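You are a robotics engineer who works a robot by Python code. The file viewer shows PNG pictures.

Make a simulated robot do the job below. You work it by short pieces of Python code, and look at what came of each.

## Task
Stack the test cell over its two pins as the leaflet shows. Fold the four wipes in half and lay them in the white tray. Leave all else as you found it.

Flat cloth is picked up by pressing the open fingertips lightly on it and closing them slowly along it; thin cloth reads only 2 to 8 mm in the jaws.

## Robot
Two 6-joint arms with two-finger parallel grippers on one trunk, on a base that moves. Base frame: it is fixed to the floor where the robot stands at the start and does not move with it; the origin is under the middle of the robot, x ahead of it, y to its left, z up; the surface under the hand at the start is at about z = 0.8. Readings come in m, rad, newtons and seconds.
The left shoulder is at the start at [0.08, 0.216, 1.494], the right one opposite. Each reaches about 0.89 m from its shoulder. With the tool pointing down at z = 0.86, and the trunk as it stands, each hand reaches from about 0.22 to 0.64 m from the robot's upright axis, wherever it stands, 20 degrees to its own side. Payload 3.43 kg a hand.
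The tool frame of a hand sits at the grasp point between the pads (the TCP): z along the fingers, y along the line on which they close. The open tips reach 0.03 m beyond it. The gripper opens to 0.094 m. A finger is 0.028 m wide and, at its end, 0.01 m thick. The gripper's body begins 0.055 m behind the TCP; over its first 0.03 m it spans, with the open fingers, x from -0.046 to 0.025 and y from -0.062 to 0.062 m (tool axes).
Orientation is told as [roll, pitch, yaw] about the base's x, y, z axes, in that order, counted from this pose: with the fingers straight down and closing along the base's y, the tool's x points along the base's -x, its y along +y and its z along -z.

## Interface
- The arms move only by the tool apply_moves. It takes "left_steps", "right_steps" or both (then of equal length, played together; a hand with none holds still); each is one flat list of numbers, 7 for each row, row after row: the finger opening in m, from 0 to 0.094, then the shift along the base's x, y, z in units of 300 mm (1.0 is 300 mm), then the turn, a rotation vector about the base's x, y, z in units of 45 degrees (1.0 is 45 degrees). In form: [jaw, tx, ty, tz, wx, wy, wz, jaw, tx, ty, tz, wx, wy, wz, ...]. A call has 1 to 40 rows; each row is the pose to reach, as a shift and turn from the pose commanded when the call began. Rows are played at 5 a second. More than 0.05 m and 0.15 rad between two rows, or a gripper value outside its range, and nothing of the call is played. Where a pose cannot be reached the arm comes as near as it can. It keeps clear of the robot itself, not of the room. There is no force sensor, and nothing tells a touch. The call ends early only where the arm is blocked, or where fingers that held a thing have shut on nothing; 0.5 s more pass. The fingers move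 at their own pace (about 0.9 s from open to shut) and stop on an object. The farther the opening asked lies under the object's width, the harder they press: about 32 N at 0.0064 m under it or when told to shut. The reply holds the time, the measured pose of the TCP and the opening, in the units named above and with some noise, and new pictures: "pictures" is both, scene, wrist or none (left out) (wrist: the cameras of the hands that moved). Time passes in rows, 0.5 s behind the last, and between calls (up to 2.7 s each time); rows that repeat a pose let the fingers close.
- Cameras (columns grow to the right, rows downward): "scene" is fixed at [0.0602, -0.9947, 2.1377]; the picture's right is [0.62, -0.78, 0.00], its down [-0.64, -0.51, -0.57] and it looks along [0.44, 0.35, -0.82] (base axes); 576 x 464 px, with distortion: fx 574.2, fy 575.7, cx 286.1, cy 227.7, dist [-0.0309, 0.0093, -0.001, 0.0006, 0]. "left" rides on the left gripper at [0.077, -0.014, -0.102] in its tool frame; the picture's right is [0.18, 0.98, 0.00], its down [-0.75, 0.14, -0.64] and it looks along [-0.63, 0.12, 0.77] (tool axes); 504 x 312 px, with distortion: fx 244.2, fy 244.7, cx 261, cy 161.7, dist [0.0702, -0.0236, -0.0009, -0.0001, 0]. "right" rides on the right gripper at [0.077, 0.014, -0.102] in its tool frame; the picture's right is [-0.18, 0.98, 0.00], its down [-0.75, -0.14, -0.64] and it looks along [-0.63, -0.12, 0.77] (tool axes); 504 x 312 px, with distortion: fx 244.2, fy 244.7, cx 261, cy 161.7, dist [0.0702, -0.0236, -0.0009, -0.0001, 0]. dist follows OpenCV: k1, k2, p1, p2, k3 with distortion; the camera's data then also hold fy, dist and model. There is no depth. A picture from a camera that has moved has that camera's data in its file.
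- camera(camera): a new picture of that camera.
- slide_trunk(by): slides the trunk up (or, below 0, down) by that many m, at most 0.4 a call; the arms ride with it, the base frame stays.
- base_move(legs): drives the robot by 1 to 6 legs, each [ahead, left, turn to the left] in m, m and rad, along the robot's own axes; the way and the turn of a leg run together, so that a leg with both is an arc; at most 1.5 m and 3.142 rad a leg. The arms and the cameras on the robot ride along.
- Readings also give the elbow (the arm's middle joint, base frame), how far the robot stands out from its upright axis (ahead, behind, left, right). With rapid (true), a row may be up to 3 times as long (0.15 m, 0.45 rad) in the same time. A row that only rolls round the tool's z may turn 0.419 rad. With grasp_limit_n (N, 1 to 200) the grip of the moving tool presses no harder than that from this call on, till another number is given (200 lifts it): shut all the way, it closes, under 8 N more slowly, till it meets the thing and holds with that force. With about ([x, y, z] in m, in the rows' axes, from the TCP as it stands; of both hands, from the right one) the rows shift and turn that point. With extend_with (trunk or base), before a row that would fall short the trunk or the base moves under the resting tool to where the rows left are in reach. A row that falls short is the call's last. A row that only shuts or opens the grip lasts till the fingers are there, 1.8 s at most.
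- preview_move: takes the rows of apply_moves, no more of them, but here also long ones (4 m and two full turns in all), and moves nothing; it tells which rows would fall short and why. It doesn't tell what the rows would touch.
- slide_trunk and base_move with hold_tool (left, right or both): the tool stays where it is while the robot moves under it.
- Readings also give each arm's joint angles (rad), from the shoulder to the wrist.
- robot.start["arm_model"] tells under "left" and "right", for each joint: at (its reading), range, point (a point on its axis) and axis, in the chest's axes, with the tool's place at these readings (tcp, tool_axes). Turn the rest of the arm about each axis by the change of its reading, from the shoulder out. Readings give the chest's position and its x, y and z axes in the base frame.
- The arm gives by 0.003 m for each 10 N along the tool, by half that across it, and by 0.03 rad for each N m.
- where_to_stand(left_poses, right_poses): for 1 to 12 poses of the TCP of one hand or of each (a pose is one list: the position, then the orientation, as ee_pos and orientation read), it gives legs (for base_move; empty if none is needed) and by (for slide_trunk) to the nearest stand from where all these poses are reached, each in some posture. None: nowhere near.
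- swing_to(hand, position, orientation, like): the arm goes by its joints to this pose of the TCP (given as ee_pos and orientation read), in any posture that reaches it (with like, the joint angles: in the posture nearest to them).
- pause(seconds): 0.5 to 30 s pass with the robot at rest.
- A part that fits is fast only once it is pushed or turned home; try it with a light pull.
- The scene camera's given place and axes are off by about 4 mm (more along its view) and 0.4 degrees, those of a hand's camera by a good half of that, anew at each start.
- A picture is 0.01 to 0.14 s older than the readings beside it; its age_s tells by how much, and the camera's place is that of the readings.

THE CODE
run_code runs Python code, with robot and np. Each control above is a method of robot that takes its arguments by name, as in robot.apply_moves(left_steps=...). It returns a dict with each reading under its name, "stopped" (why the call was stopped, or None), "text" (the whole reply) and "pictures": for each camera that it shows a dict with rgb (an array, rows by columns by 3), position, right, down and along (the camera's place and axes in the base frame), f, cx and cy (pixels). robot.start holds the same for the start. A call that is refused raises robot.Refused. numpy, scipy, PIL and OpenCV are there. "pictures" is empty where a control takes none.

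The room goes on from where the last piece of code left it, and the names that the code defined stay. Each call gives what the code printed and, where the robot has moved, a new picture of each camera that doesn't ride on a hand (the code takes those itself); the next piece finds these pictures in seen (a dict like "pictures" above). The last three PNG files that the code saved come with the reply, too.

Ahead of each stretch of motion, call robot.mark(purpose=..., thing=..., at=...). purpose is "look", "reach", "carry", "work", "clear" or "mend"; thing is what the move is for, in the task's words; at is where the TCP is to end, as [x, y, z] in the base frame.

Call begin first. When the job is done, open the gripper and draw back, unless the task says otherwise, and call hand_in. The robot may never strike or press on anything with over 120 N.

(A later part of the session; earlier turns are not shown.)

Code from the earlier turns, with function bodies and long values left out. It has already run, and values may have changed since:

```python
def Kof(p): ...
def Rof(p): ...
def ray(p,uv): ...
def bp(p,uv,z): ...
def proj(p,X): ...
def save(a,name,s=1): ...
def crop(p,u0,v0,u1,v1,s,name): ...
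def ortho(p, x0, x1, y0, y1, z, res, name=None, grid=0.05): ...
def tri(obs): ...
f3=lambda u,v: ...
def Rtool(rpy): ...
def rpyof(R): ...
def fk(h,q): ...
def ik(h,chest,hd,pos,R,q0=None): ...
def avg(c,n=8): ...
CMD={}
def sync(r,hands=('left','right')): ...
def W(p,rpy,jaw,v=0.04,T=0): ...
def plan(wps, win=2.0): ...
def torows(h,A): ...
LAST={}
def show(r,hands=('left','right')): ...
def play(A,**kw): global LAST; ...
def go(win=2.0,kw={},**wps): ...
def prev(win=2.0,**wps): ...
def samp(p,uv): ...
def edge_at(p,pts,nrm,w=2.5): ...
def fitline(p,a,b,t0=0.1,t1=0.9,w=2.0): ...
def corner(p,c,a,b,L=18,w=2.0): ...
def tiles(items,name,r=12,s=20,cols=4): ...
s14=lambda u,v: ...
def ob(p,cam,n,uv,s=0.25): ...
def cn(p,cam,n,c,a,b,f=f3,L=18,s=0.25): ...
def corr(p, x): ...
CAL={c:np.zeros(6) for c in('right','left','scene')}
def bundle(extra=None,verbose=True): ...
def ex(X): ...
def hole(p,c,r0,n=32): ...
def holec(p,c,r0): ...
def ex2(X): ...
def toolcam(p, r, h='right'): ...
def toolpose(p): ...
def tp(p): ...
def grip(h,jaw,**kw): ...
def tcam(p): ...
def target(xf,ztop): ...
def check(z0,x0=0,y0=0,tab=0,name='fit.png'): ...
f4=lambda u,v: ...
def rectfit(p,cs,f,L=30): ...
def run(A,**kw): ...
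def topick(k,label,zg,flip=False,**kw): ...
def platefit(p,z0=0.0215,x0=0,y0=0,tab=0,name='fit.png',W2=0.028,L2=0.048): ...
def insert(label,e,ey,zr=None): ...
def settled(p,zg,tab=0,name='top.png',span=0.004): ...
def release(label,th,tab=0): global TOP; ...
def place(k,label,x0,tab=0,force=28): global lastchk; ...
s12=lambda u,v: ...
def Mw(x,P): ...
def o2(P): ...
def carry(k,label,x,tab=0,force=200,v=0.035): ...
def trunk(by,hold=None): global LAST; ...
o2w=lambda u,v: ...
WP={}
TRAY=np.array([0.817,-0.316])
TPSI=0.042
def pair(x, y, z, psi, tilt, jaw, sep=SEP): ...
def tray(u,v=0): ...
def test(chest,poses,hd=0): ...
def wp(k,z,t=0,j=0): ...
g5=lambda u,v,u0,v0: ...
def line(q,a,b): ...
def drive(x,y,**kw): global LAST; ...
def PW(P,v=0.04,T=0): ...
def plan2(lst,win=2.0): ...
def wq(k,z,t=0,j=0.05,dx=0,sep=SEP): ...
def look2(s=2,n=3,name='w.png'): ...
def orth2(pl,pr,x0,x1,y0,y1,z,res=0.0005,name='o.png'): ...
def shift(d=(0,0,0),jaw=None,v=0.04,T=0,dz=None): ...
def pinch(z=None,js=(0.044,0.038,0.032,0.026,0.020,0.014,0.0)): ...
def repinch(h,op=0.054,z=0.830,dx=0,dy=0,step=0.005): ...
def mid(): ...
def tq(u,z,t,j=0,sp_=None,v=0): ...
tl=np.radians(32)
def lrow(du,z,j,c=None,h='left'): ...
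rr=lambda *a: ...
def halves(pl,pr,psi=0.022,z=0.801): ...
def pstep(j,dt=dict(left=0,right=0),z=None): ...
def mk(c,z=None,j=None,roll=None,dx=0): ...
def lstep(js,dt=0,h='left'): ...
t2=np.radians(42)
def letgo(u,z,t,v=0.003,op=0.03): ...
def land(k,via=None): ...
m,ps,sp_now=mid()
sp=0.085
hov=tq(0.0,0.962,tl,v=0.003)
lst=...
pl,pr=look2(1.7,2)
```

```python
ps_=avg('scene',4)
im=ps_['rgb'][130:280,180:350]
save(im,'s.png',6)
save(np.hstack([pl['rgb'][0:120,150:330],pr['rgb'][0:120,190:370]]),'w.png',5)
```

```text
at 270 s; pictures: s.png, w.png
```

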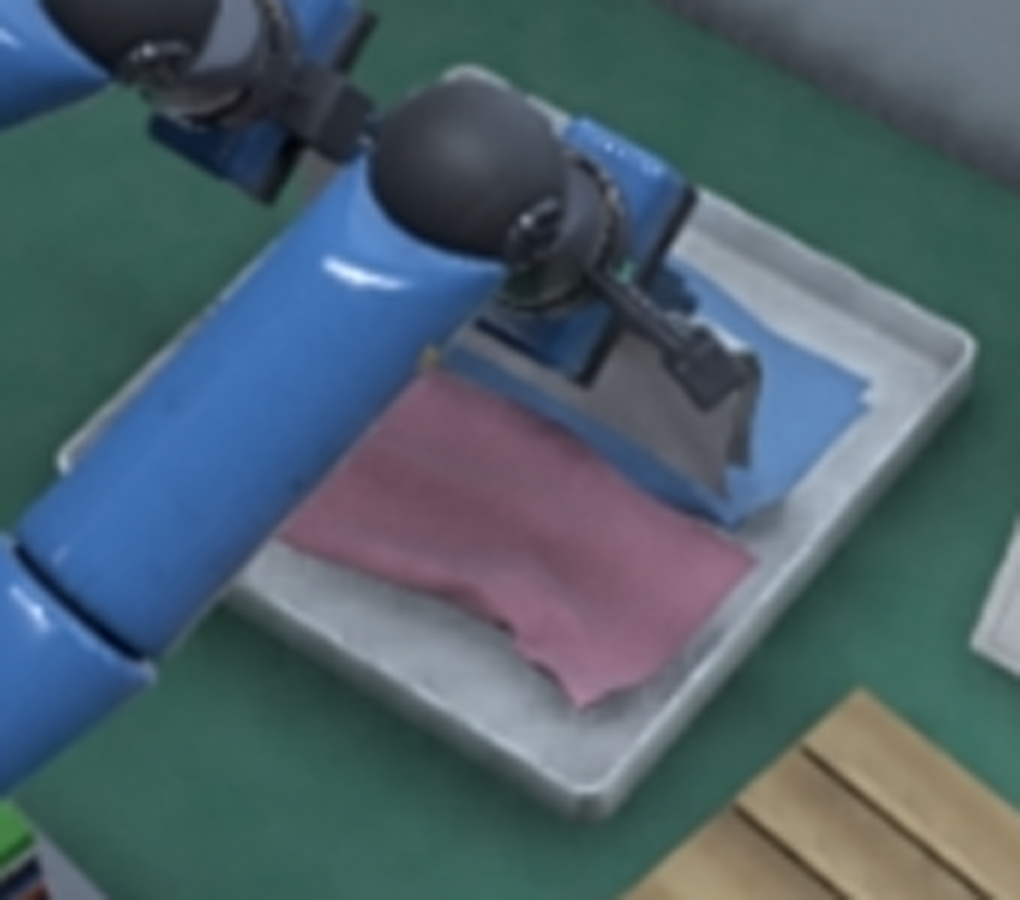

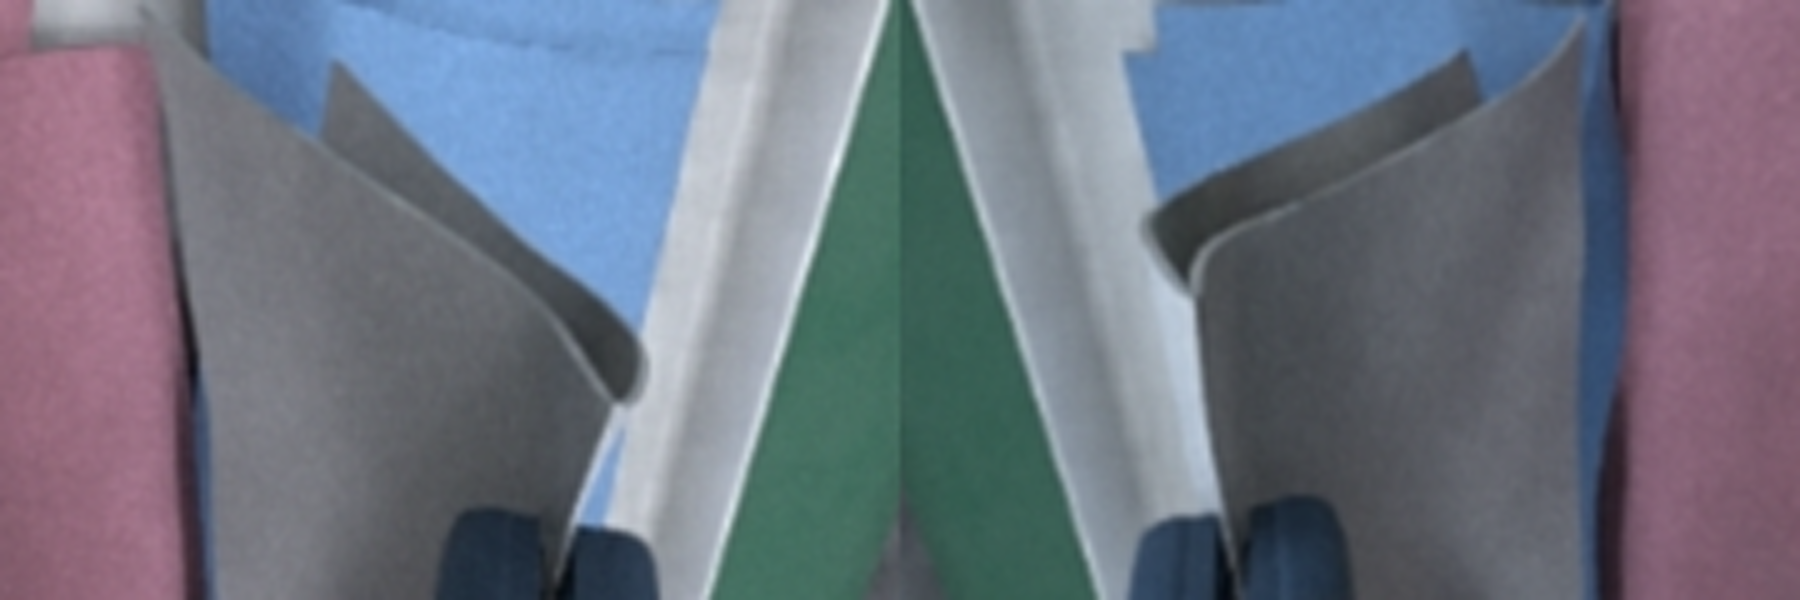

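```python
qs=corr(ps_,CAL['scene']) if 'scene' in CAL else ps_
qr=corr(pr,CAL['right']); ql=corr(pl,CAL['left'])
for a,b in(((300.9,212.4),(326.2,2.6)),((304.3,207.3),(303.0,9.6))):
    X,e=tri([(qs,a),(qr,b)]); d=X[:2]-np.array(TRAY); print(X.round(4),e,'u',round(d@[np.cos(TPSI),np.sin(TPSI)],4),'v',round(d@[-np.sin(TPSI),np.cos(TPSI)],4))
for b in((177.6,1.0),(216.6,11.6)):
    X=bp(ql,b,0.85)[0]; d=X[:2]-np.array(TRAY); print(X.round(4),'u',round(d@[np.cos(TPSI),np.sin(TPSI)],4),'v',round(d@[-np.sin(TPSI),np.cos(TPSI)],4))
print(CMD, LAST['left_opening'],LAST['right_opening'])
```

```text
[ 0.821  -0.437   0.8541] [array([ 0.09, -0.02]), array([0.24, 0.23])] u -0.001 v -0.1211
[ 0.8405 -0.4336  0.8542] [array([-0.01,  0.  ]), array([-0.03, -0.02])] u 0.0186 v -0.1185
[ 0.7996 -0.1907  0.85  ] u -0.0121 v 0.1259
[ 0.8315 -0.1934  0.85  ] u 0.0197 v 0.1218
{'left': array([ 0.7965, -0.2288,  0.9889,  0.5585,  0.    , -1.5288,  0.    ]), 'right': array([ 0.8037, -0.3986,  0.9889, -0.5585,  0.    ,  1.6128,  0.    ])} 0.0023 0.0021
at 270 s; pictures: none, as the robot has not moved
```

```python
e=tq(-0.098,0.826,t2,v=0.003)
robot.mark(purpose='work',thing='lay folded white wipe in the tray',at=[float(x) for x in (e['left'][:3]+e['right'][:3])/2])
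r=run(plan2([PW(tq(0.009,0.940,tl,v=0.003),0.008),PW(tq(0.005,0.919,tl,v=0.003),0.010),PW(tq(-0.049,0.864,0.64,v=0.003),0.013),PW(e,0.013)],win=2.5))
pl,pr=look2(1.7,2)
```

```text
t 274.4 stopped None
  left [ 0.6941 -0.2331  0.8497] [ 0.728  0.002 -1.527] 0.0023 err mm [-0.1 -0.   0.1] q [-0.78  0.44  0.    1.08 -0.59 -1.07 -0.58]
  right [ 0.7011 -0.4028  0.8492] [-0.731  0.002  1.611] 0.0021 err mm [-0.2  0.1 -0.4] q [ 0.25  0.05  0.    1.62  0.23 -0.98 -1.92]
at 274 s; pictures: scene, w.png
```

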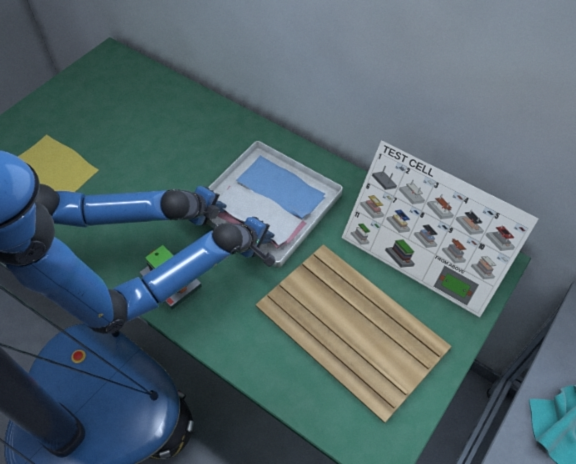

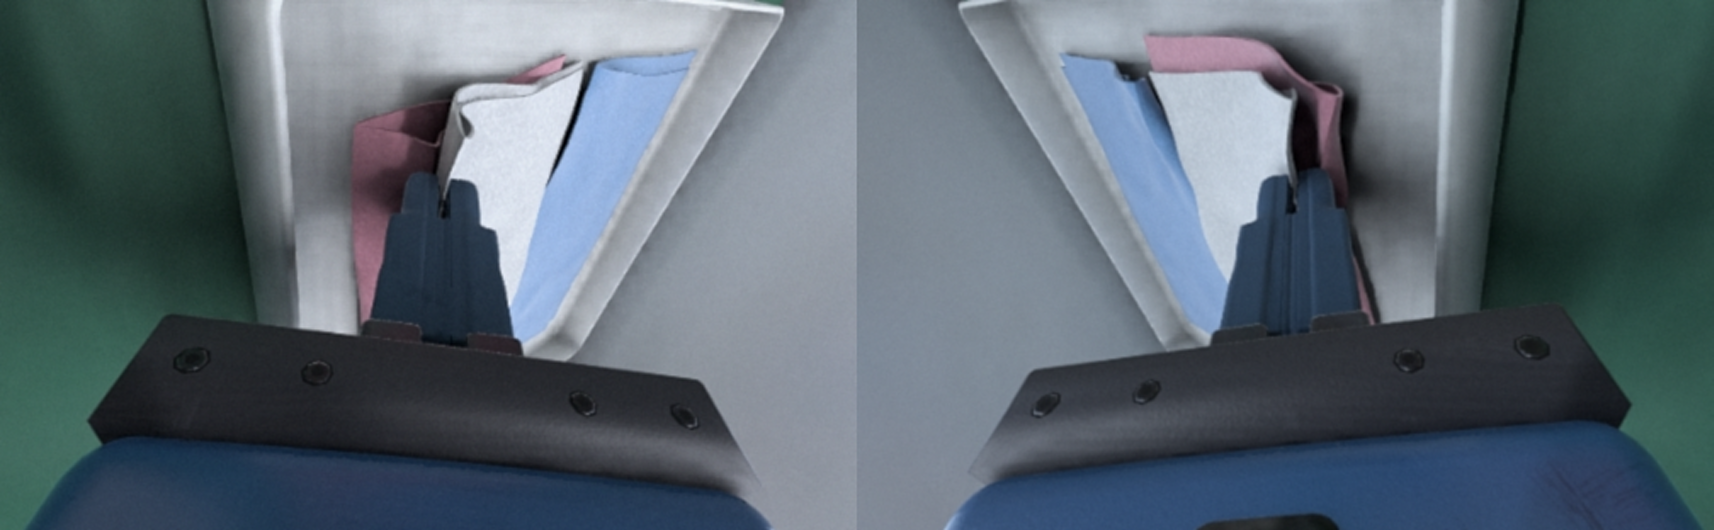

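```python
e=tq(-0.144,0.91,t2*0.7,0.05,v=0.003)
robot.mark(purpose='clear',thing='white wipe',at=[float(x) for x in (e['left'][:3]+e['right'][:3])/2])
r=letgo(-0.104,0.826,t2)
pl,pr=look2(1.7,3)
orth2(pl,pr,0.64,1.0,-0.50,-0.13,0.812)
```

```text
t 277.2 stopped None
  left [ 0.6535 -0.235   0.9389] [ 0.518  0.002 -1.532] 0.0499 err mm [-0.4 -0.2  0.3] q [-0.79  0.44  0.    1.45 -0.38 -1.52 -0.8 ]
  right [ 0.6609 -0.4047  0.9391] [-0.517  0.     1.609] 0.0502 err mm [-0.1 -0.1  0.5] q [ 0.26  0.09  0.    1.94  0.14 -1.54 -1.83]
at 277 s; pictures: scene, w.png, o.png
```

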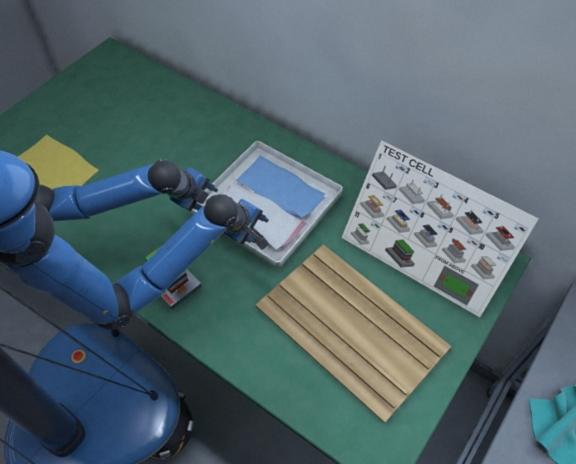

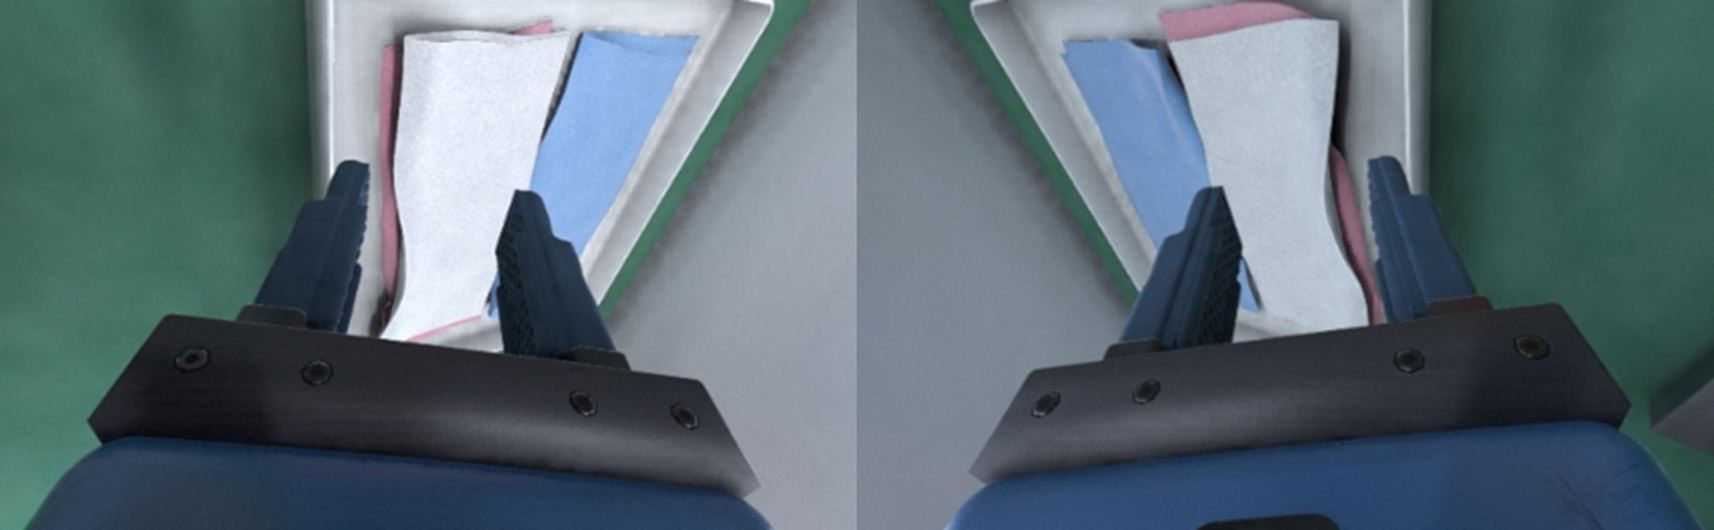

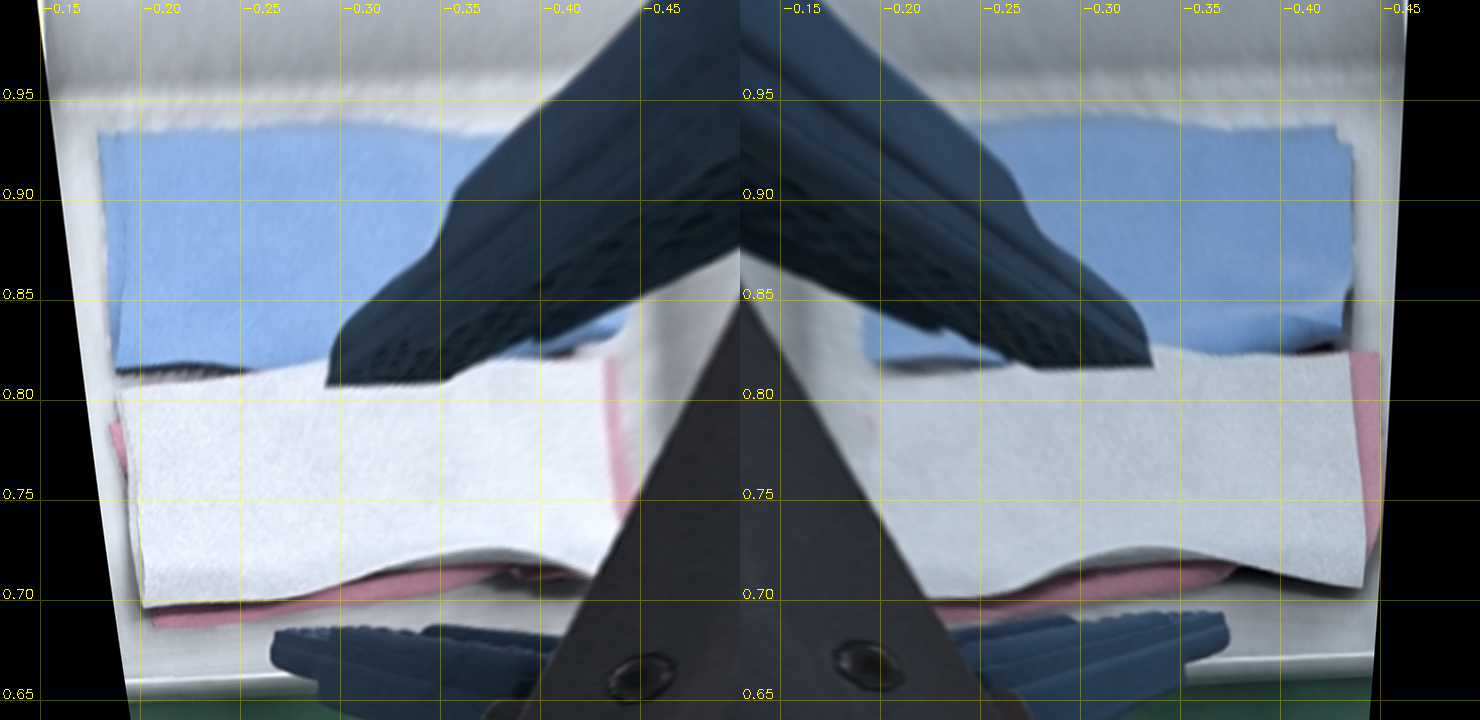

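```python
print({k:LAST[k] for k in LAST if 'elbow' in k or 'stands' in k or 'chest p' in k})
print(WP)
ps_=avg('scene',4); qs=corr(ps_,CAL['scene'])
save(ortho(qs,0.28,0.70,0.08,0.50,0.801,0.0006),'o.png')
```

```text
{'left_elbow': [0.331, -0.017, 1.053], 'right_elbow': [0.269, -0.333, 1.009], 'stands out': [0.59, 0.39, 0.36, 0.41], 'chest position': [0.12, -0.0997, 1.3659]}
{'white': (array([ 0.4799, -0.0059]), np.float64(0.023009164926750453)), 'pink': (array([0.7789, 0.0079]), np.float64(0.022899429796345842)), 'yellow': (array([0.4666, 0.2926]), np.float64(0.02166027241958908)), 'blue': (array([0.7658, 0.3063]), np.float64(0.02163347355105244))}
at 277 s; pictures: o.png
```

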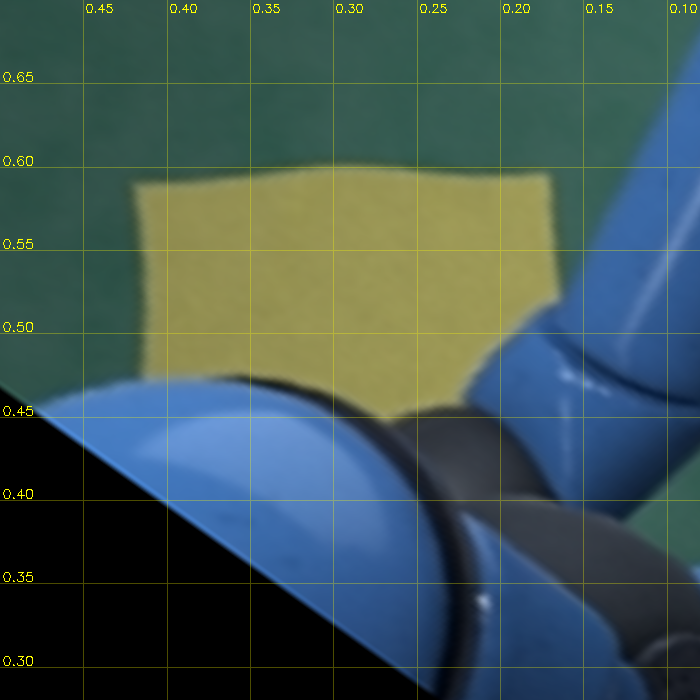

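```python
robot.mark(purpose='reach',thing='yellow wipe',at=[0.469,0.2926,0.83])
r=drive(0.12,0.19)
print(mid())
```

```text
t 279.7 stopped None
  left [0.6536 0.0573 0.9391] [ 0.511 -0.003 -1.529] 0.0499 err mm [0. 0. 0.] q [-0.79  0.44  0.    1.45 -0.37 -1.53 -0.8 ]
  right [ 0.6614 -0.1125  0.9393] [-0.517  0.     1.613] 0.0502 err mm [0. 0. 0.] q [ 0.26  0.09  0.    1.94  0.14 -1.54 -1.83]
[0.1194, 0.1913, 1.3659] [0.1152, 0.1923, 0.005] None []
(array([ 0.6731, -0.027 ,  0.9116]), np.float64(0.04688115106635804), np.float64(0.08494536956375578))
at 280 s; pictures: scene
```

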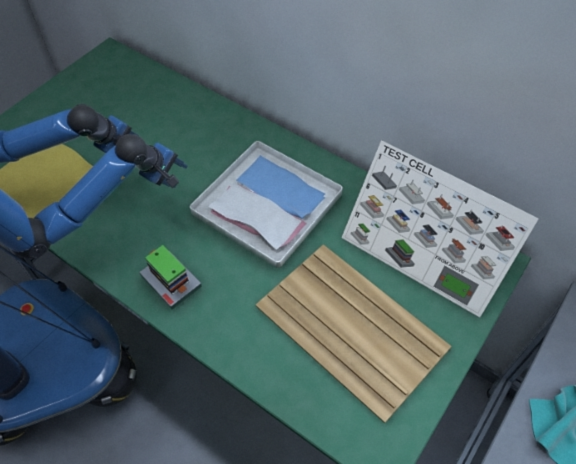

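```python
pl,pr=land('yellow',pair(0.56,0.16,0.878,0.03,0.22,0.05))
```

```text
t 283.7 stopped None
  left [0.4682 0.3764 0.8462] [-0.003 -0.002 -1.548] 0.0499 err mm [ 1.  -1.2  0.2] q [-0.11 -0.22  0.    2.06  0.   -1.84 -1.44]
  right [0.4706 0.2067 0.8313] [ 0.005 -0.002  1.59 ] 0.0502 err mm [-0.3 -0.9  1.9] q [-0.7   0.01  0.    1.78  0.   -1.79 -0.88]
left far 119.5 near 124.5 diff -5.0 opening 0.0499 roll -0.003
right far 121.0 near 123.5 diff -2.5 opening 0.0502 roll 0.005
at 284 s; pictures: scene, w.png
```

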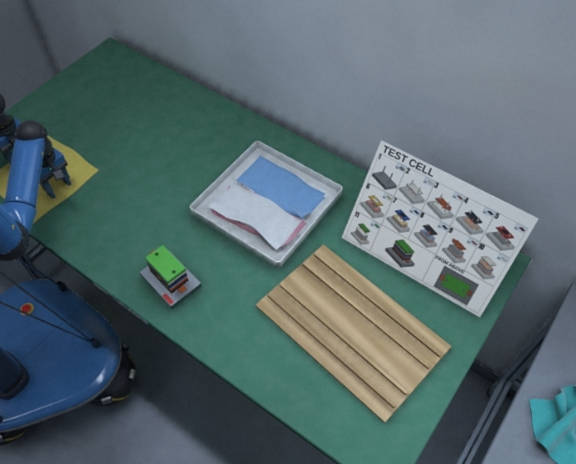

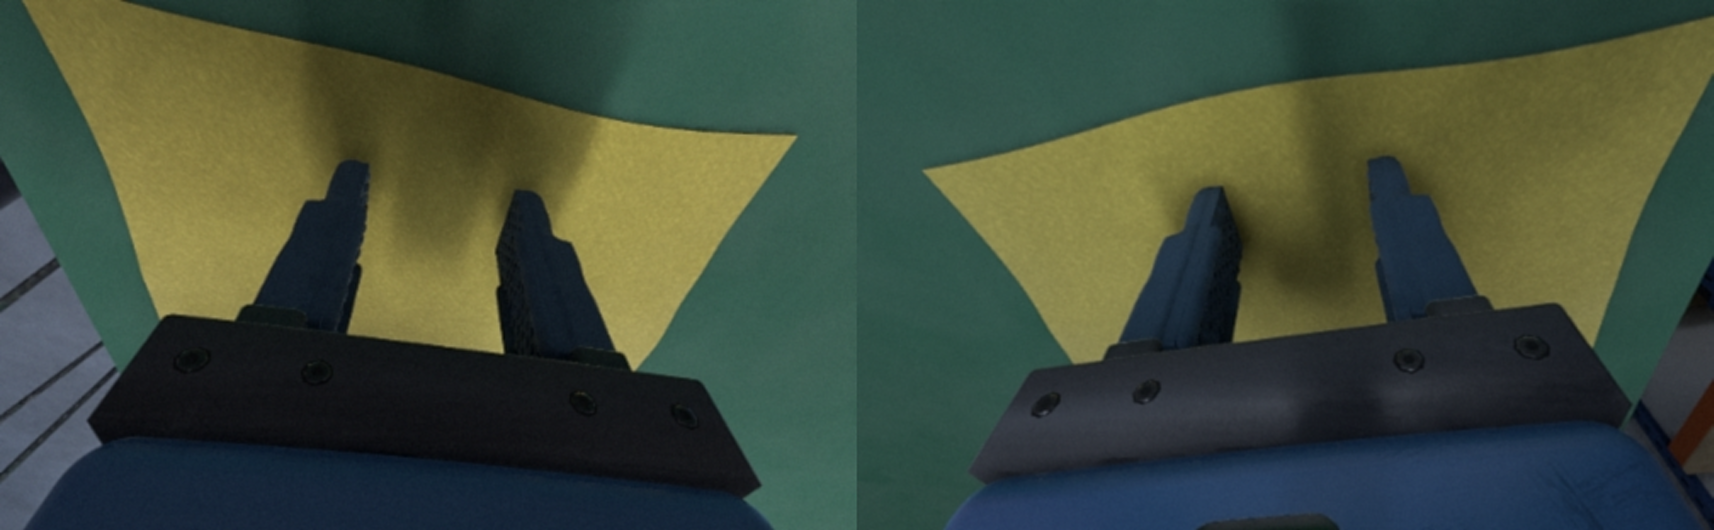

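```python
robot.mark(purpose='work',thing='fold yellow wipe',at=[0.4706,0.2067,0.83])
lstep([0.044,0.038,0.032],0.003,'right')
```

```text
t 285.6 stopped None
  right [0.4711 0.2071 0.8313] [0.003 0.    1.59 ] 0.032 err mm [ 0.2 -0.5  1.9] q [-0.7   0.01  0.    1.78  0.   -1.79 -0.88]
left far 119.0 near 123.5 diff -4.5 opening 0.0499 roll -0.003
right far 117.5 near 114.5 diff 3.0 opening 0.032 roll 0.003
at 286 s; pictures: scene, w.png
```

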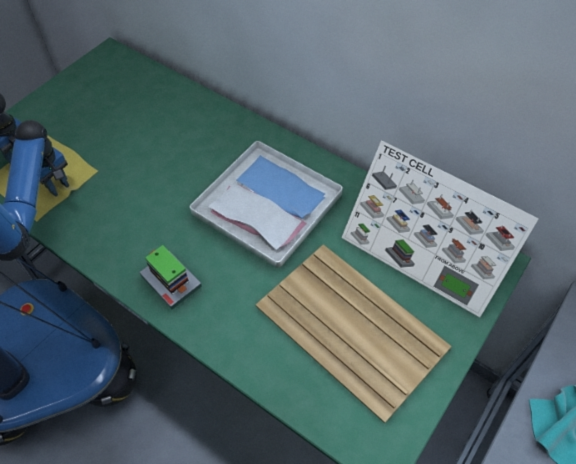

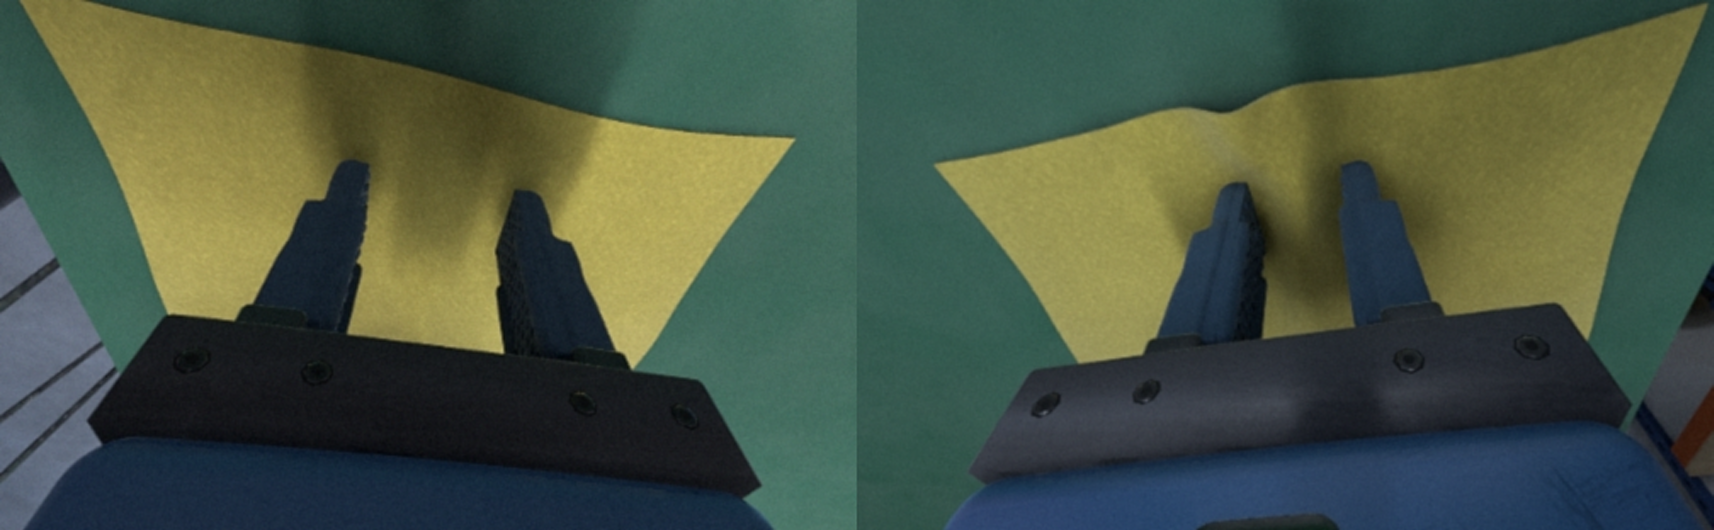

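```python
lstep([0.026,0.020],-0.005,'right')
```

```text
t 286.8 stopped None
  right [0.4709 0.2069 0.8313] [ 0.003 -0.002  1.59 ] 0.0192 err mm [ 0.  -0.7  1.9] q [-0.7   0.01  0.    1.78  0.   -1.79 -0.88]
left far 118.5 near 123.5 diff -5.0 opening 0.0499 roll -0.003
right far 113.0 near 113.5 diff -0.5 opening 0.0192 roll 0.003
at 287 s; pictures: scene, w.png
```

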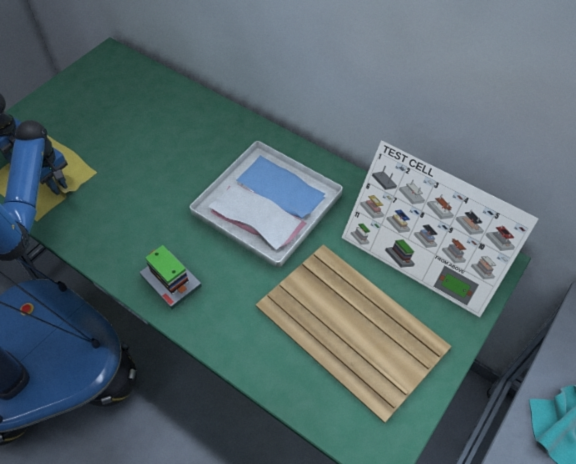

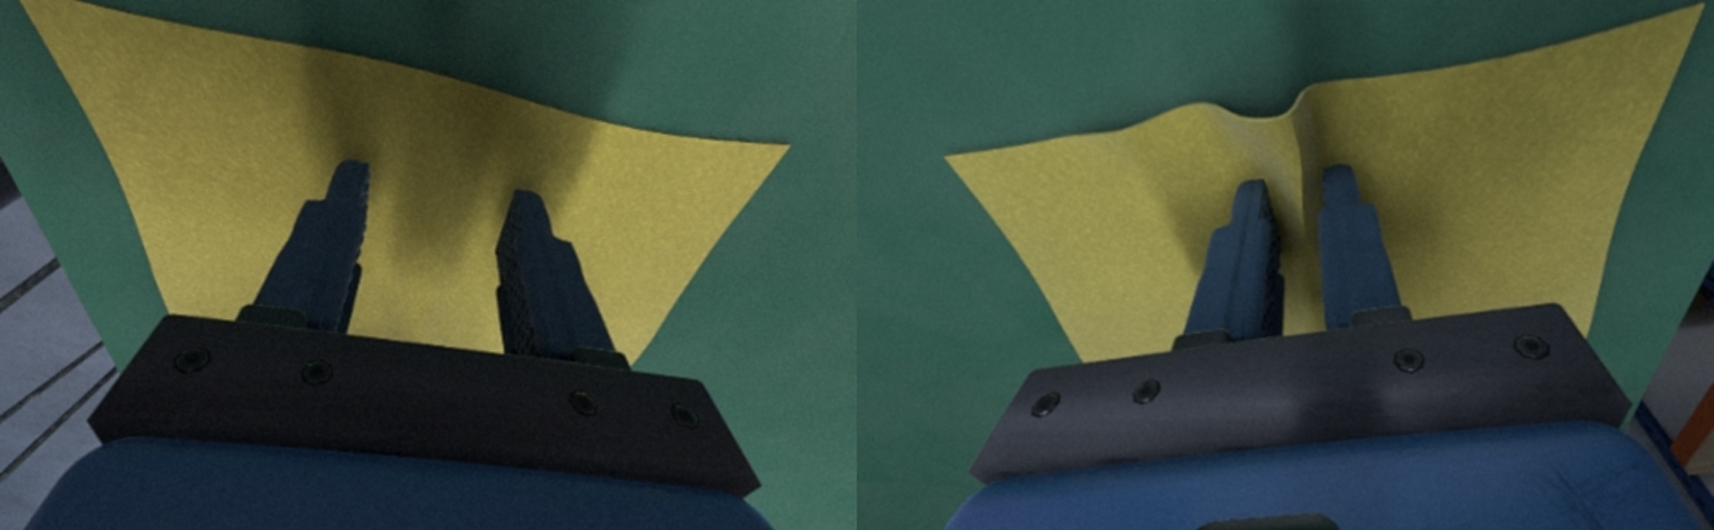

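```python
lstep([0.014,0.008,0.0],0.003,'right')
```

```text
t 288.1 stopped None
  right [0.4709 0.2069 0.8313] [0.009 0.003 1.588] 0.0023 err mm [ 0.  -0.7  1.9] q [-0.7   0.01  0.    1.78  0.   -1.8  -0.88]
left far 116.5 near 124.0 diff -7.5 opening 0.0499 roll -0.003
right far 104.0 near 106.0 diff -2.0 opening 0.0023 roll 0.009
at 288 s; pictures: scene, w.png
```

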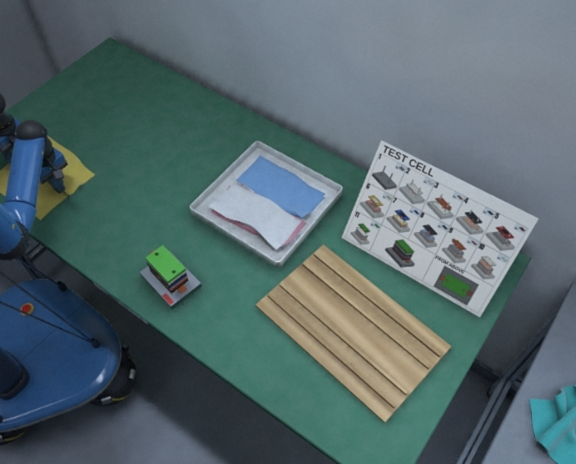

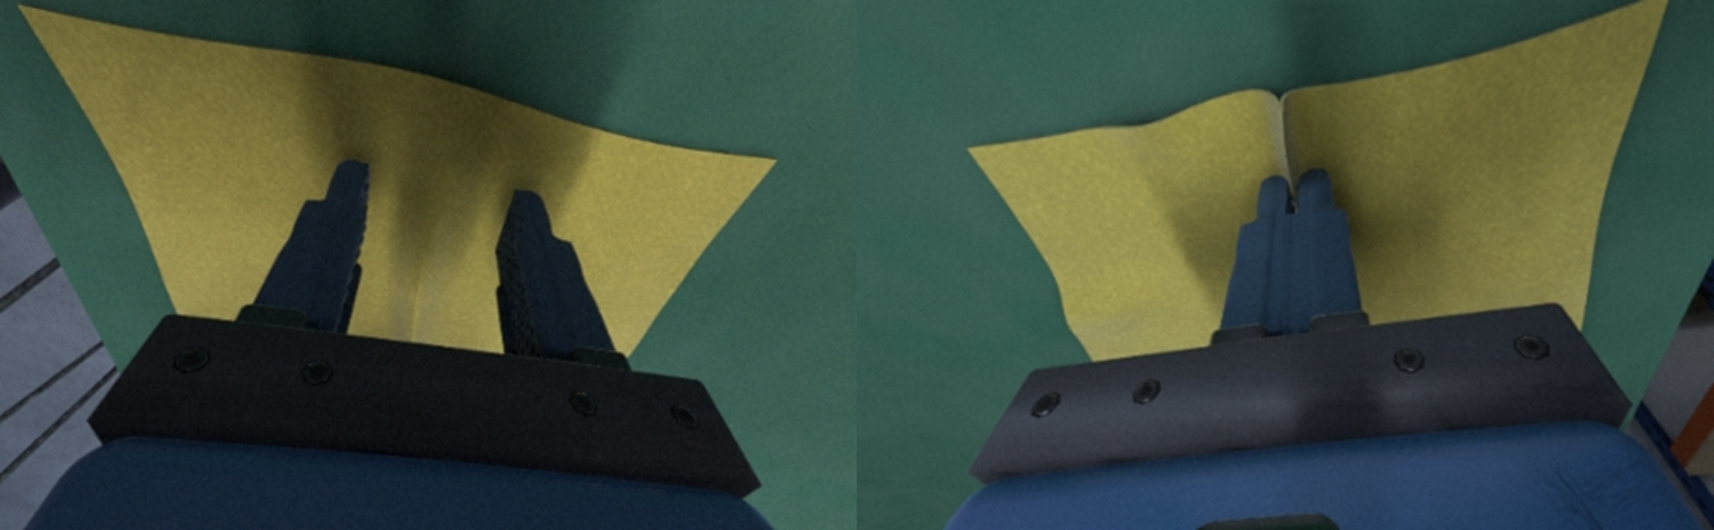

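```python
robot.mark(purpose='reach',thing='yellow wipe',at=[0.465,0.377,0.83])
cl=CMD['left'].copy(); cr=CMD['right'].copy()
L=[mk(cl,dx=-0.001,roll=-0.003),mk(cl,dx=-0.002,roll=-0.001),mk(cl,0.843,dx=-0.003,roll=-0.001),mk(cl,0.838,dx=-0.003,roll=-0.001),mk(cl,0.833,dx=-0.003,roll=-0.001),mk(cl,0.8292,dx=-0.003,roll=-0.001)]
R_=[mk(cr,0.836),mk(cr,0.844),mk(cr,0.851),mk(cr,0.854),mk(cr,0.854),mk(cr,0.854)]
r=play({'left':np.array(L),'right':np.array(R_)}); pl,pr=look2(1.7,2); halves(pl,pr)
```

```text
t 290.2 stopped None
  left [0.4652 0.3763 0.8316] [ 0.     0.002 -1.548] 0.0499 err mm [ 1.  -1.3  2.4] q [-0.11 -0.24  0.    2.02 -0.   -1.78 -1.44]
  right [0.4714 0.2063 0.8534] [0.009 0.003 1.59 ] 0.0023 err mm [ 0.5 -1.3 -0.6] q [-0.7   0.02  0.    1.84  0.   -1.87 -0.88]
left far 118.0 near 120.5 diff -2.5 opening 0.0499 roll 0.0
right far 100.5 near 102.0 diff -1.5 opening 0.0023 roll 0.009
at 290 s; pictures: scene, w.png
```

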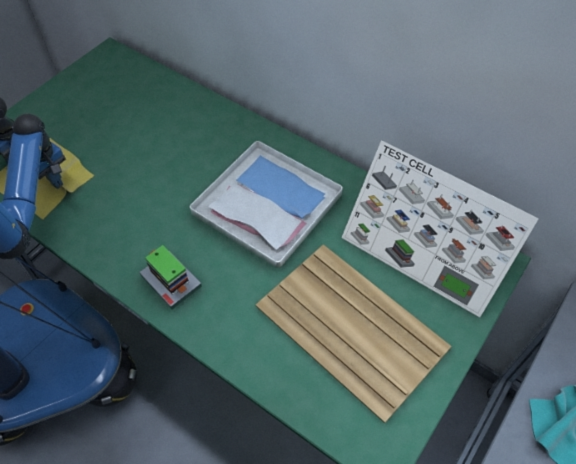

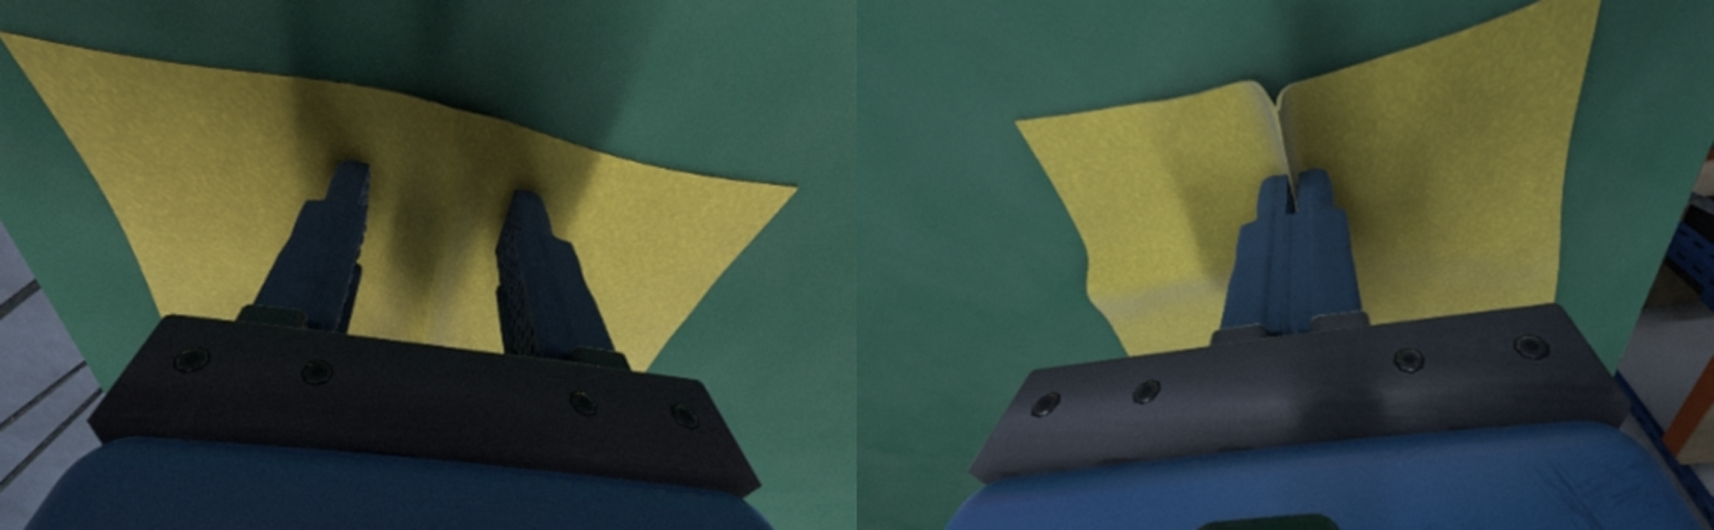

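```python
robot.mark(purpose='work',thing='fold yellow wipe',at=[0.465,0.377,0.83])
lstep([0.044,0.038,0.032,0.026])
```

```text
t 292.5 stopped None
  left [0.4652 0.376  0.8316] [ 0.     0.005 -1.546] 0.0244 err mm [ 1.  -1.6  2.4] q [-0.12 -0.24  0.    2.02 -0.   -1.78 -1.43]
left far 113.0 near 108.5 diff 4.5 opening 0.0244 roll 0.0
right far 100.0 near 99.5 diff 0.5 opening 0.0023 roll 0.009
at 293 s; pictures: scene, w.png
```

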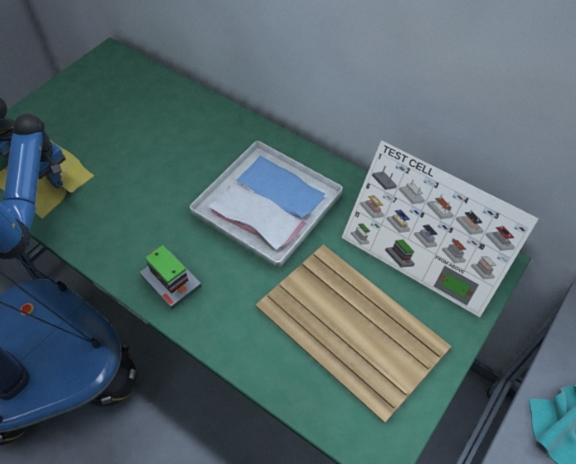

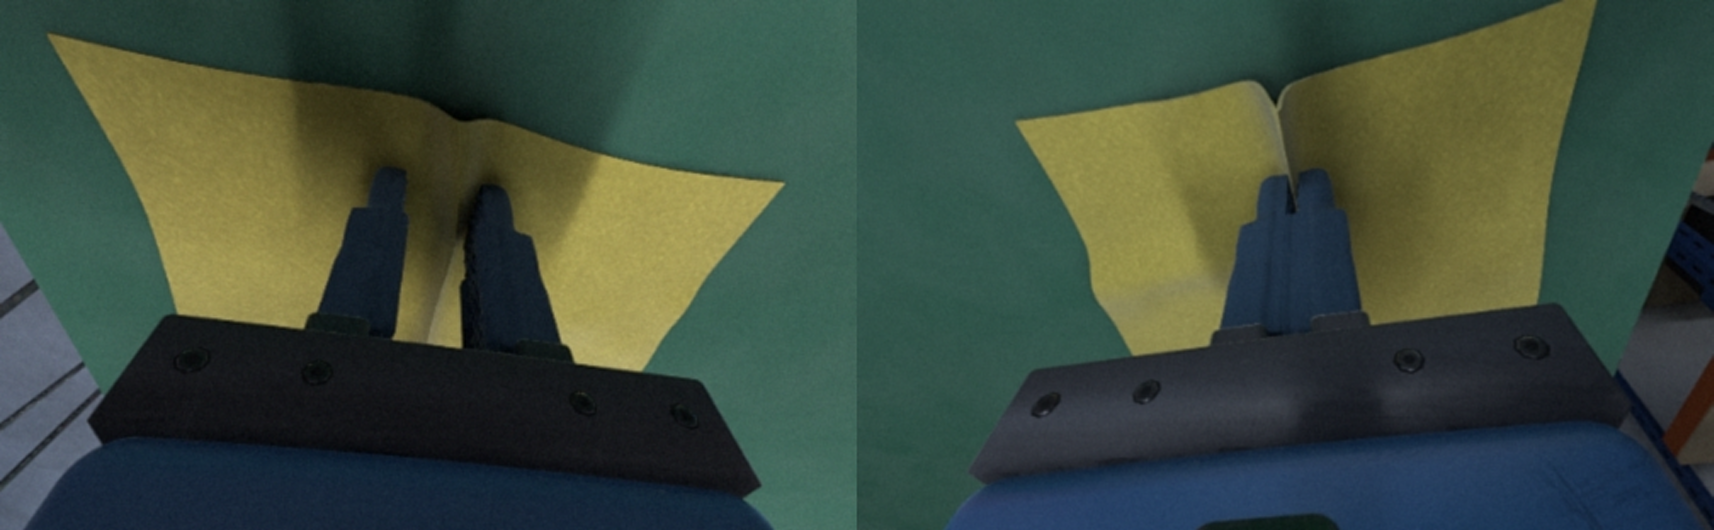

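```python
lstep([0.020,0.014],-0.005)
```

```text
t 293.4 stopped None
  left [0.4657 0.376  0.8316] [ 0.     0.002 -1.553] 0.0125 err mm [ 1.5 -1.6  2.4] q [-0.12 -0.24  0.    2.02 -0.   -1.78 -1.44]
left far 107.0 near 109.0 diff -2.0 opening 0.0125 roll 0.0
right far 100.0 near 99.5 diff 0.5 opening 0.0023 roll 0.009
at 293 s; pictures: scene, w.png
```

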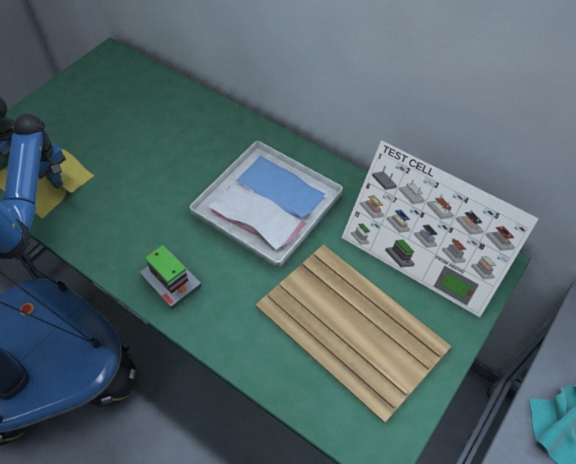

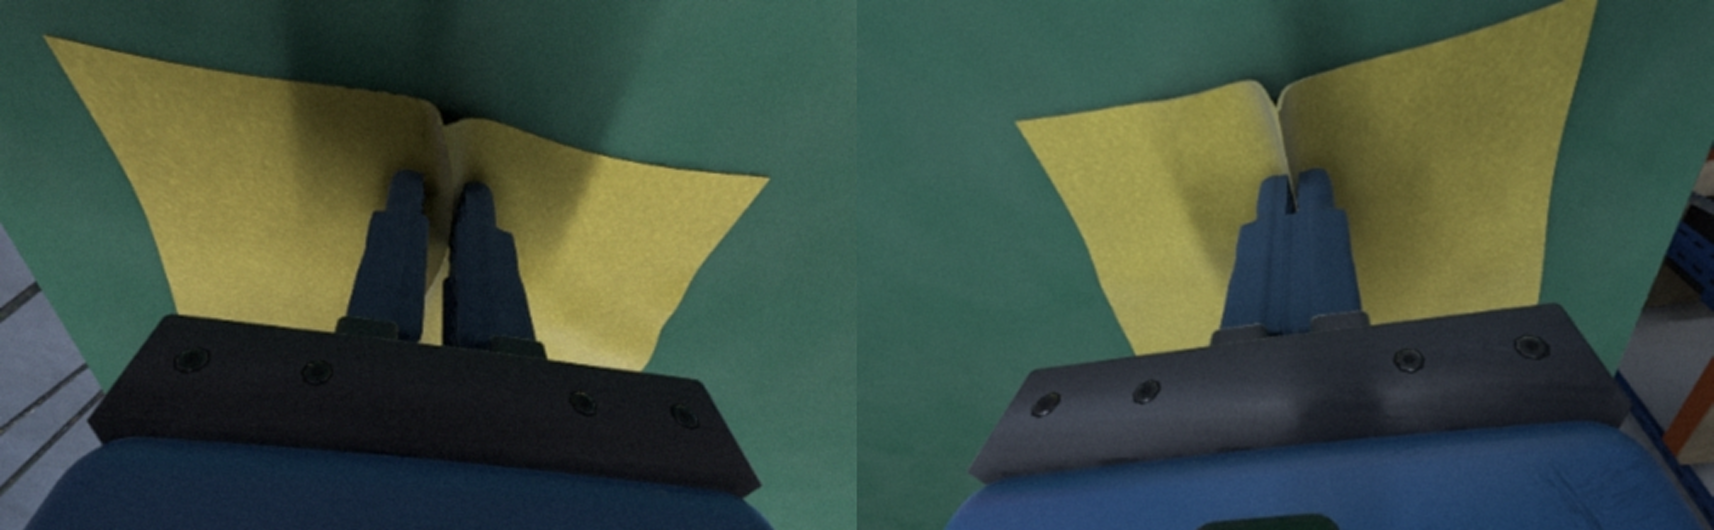

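```python
lstep([0.008,0.0],0.004)
```

```text
t 294.6 stopped None
  left [0.4656 0.376  0.8316] [ 0.007  0.003 -1.553] 0.0023 err mm [ 1.4 -1.6  2.4] q [-0.12 -0.24  0.    2.03 -0.   -1.78 -1.44]
left far 105.5 near 107.5 diff -2.0 opening 0.0023 roll 0.007
right far 99.5 near 99.5 diff 0.0 opening 0.0023 roll 0.009
at 295 s; pictures: scene, w.png
```

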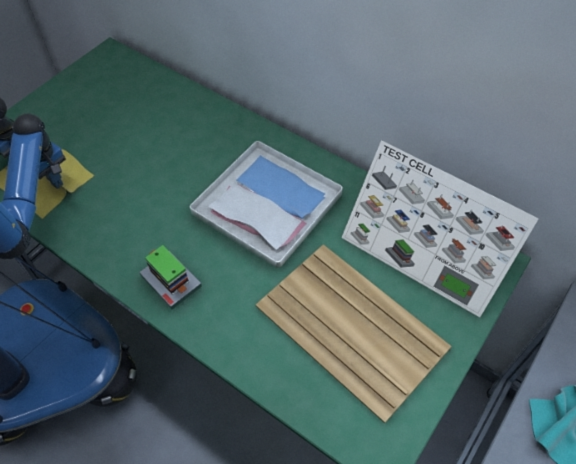

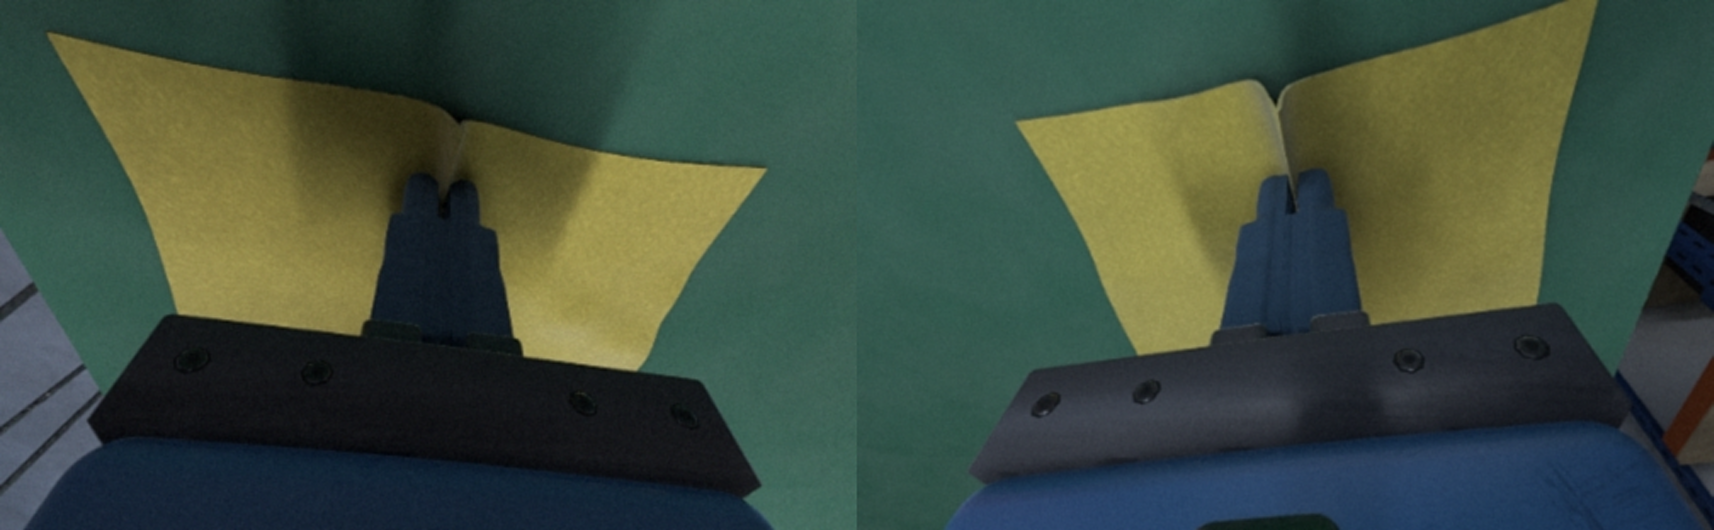

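```python
m,ps,sp_now=mid(); print(m,ps,sp_now); sp=0.085
hov=tq(0.135,0.964,tl,v=0.003)
robot.mark(purpose='carry',thing='yellow wipe to the tray',at=[float(x) for x in (hov['left'][:3]+hov['right'][:3])/2])
lst=[PW(pair(m[0],m[1],0.838,ps,0.0,0,sp),0.010),
     PW(pair(m[0]+0.015,m[1]-0.002,0.90,ps,0.17,0,sp),0.018),
     PW(pair(m[0]+0.07,m[1]-0.02,0.955,ps,0.34,0,sp),0.022),
     PW(pair(0.67,0.19,0.972,0.035,0.44,0,sp),0.026)]
r=run(plan2(lst,win=2.5)); pl,pr=look2(1.7,2); print(r['left_elbow'],r['right_elbow'])
```

```text
[0.4674 0.2926 0.8099] 0.03836291125273017 0.08594364648311319
t 299.1 stopped None
  left [0.6541 0.2727 1.001 ] [ 0.443 -0.002 -1.539] 0.0023 err mm [ 0.6 -1.8  0.3] q [-0.36  0.23  0.    2.   -0.16 -1.81 -1.26]
  right [0.6603 0.1031 1.0001] [-0.436 -0.004  1.609] 0.0023 err mm [ 0.8 -1.5 -0.6] q [-0.32  0.23  0.    1.99 -0.12 -1.8  -1.34]
[0.309, 0.365, 1.021] [0.313, 0.012, 1.022]
at 300 s; pictures: scene, w.png
```

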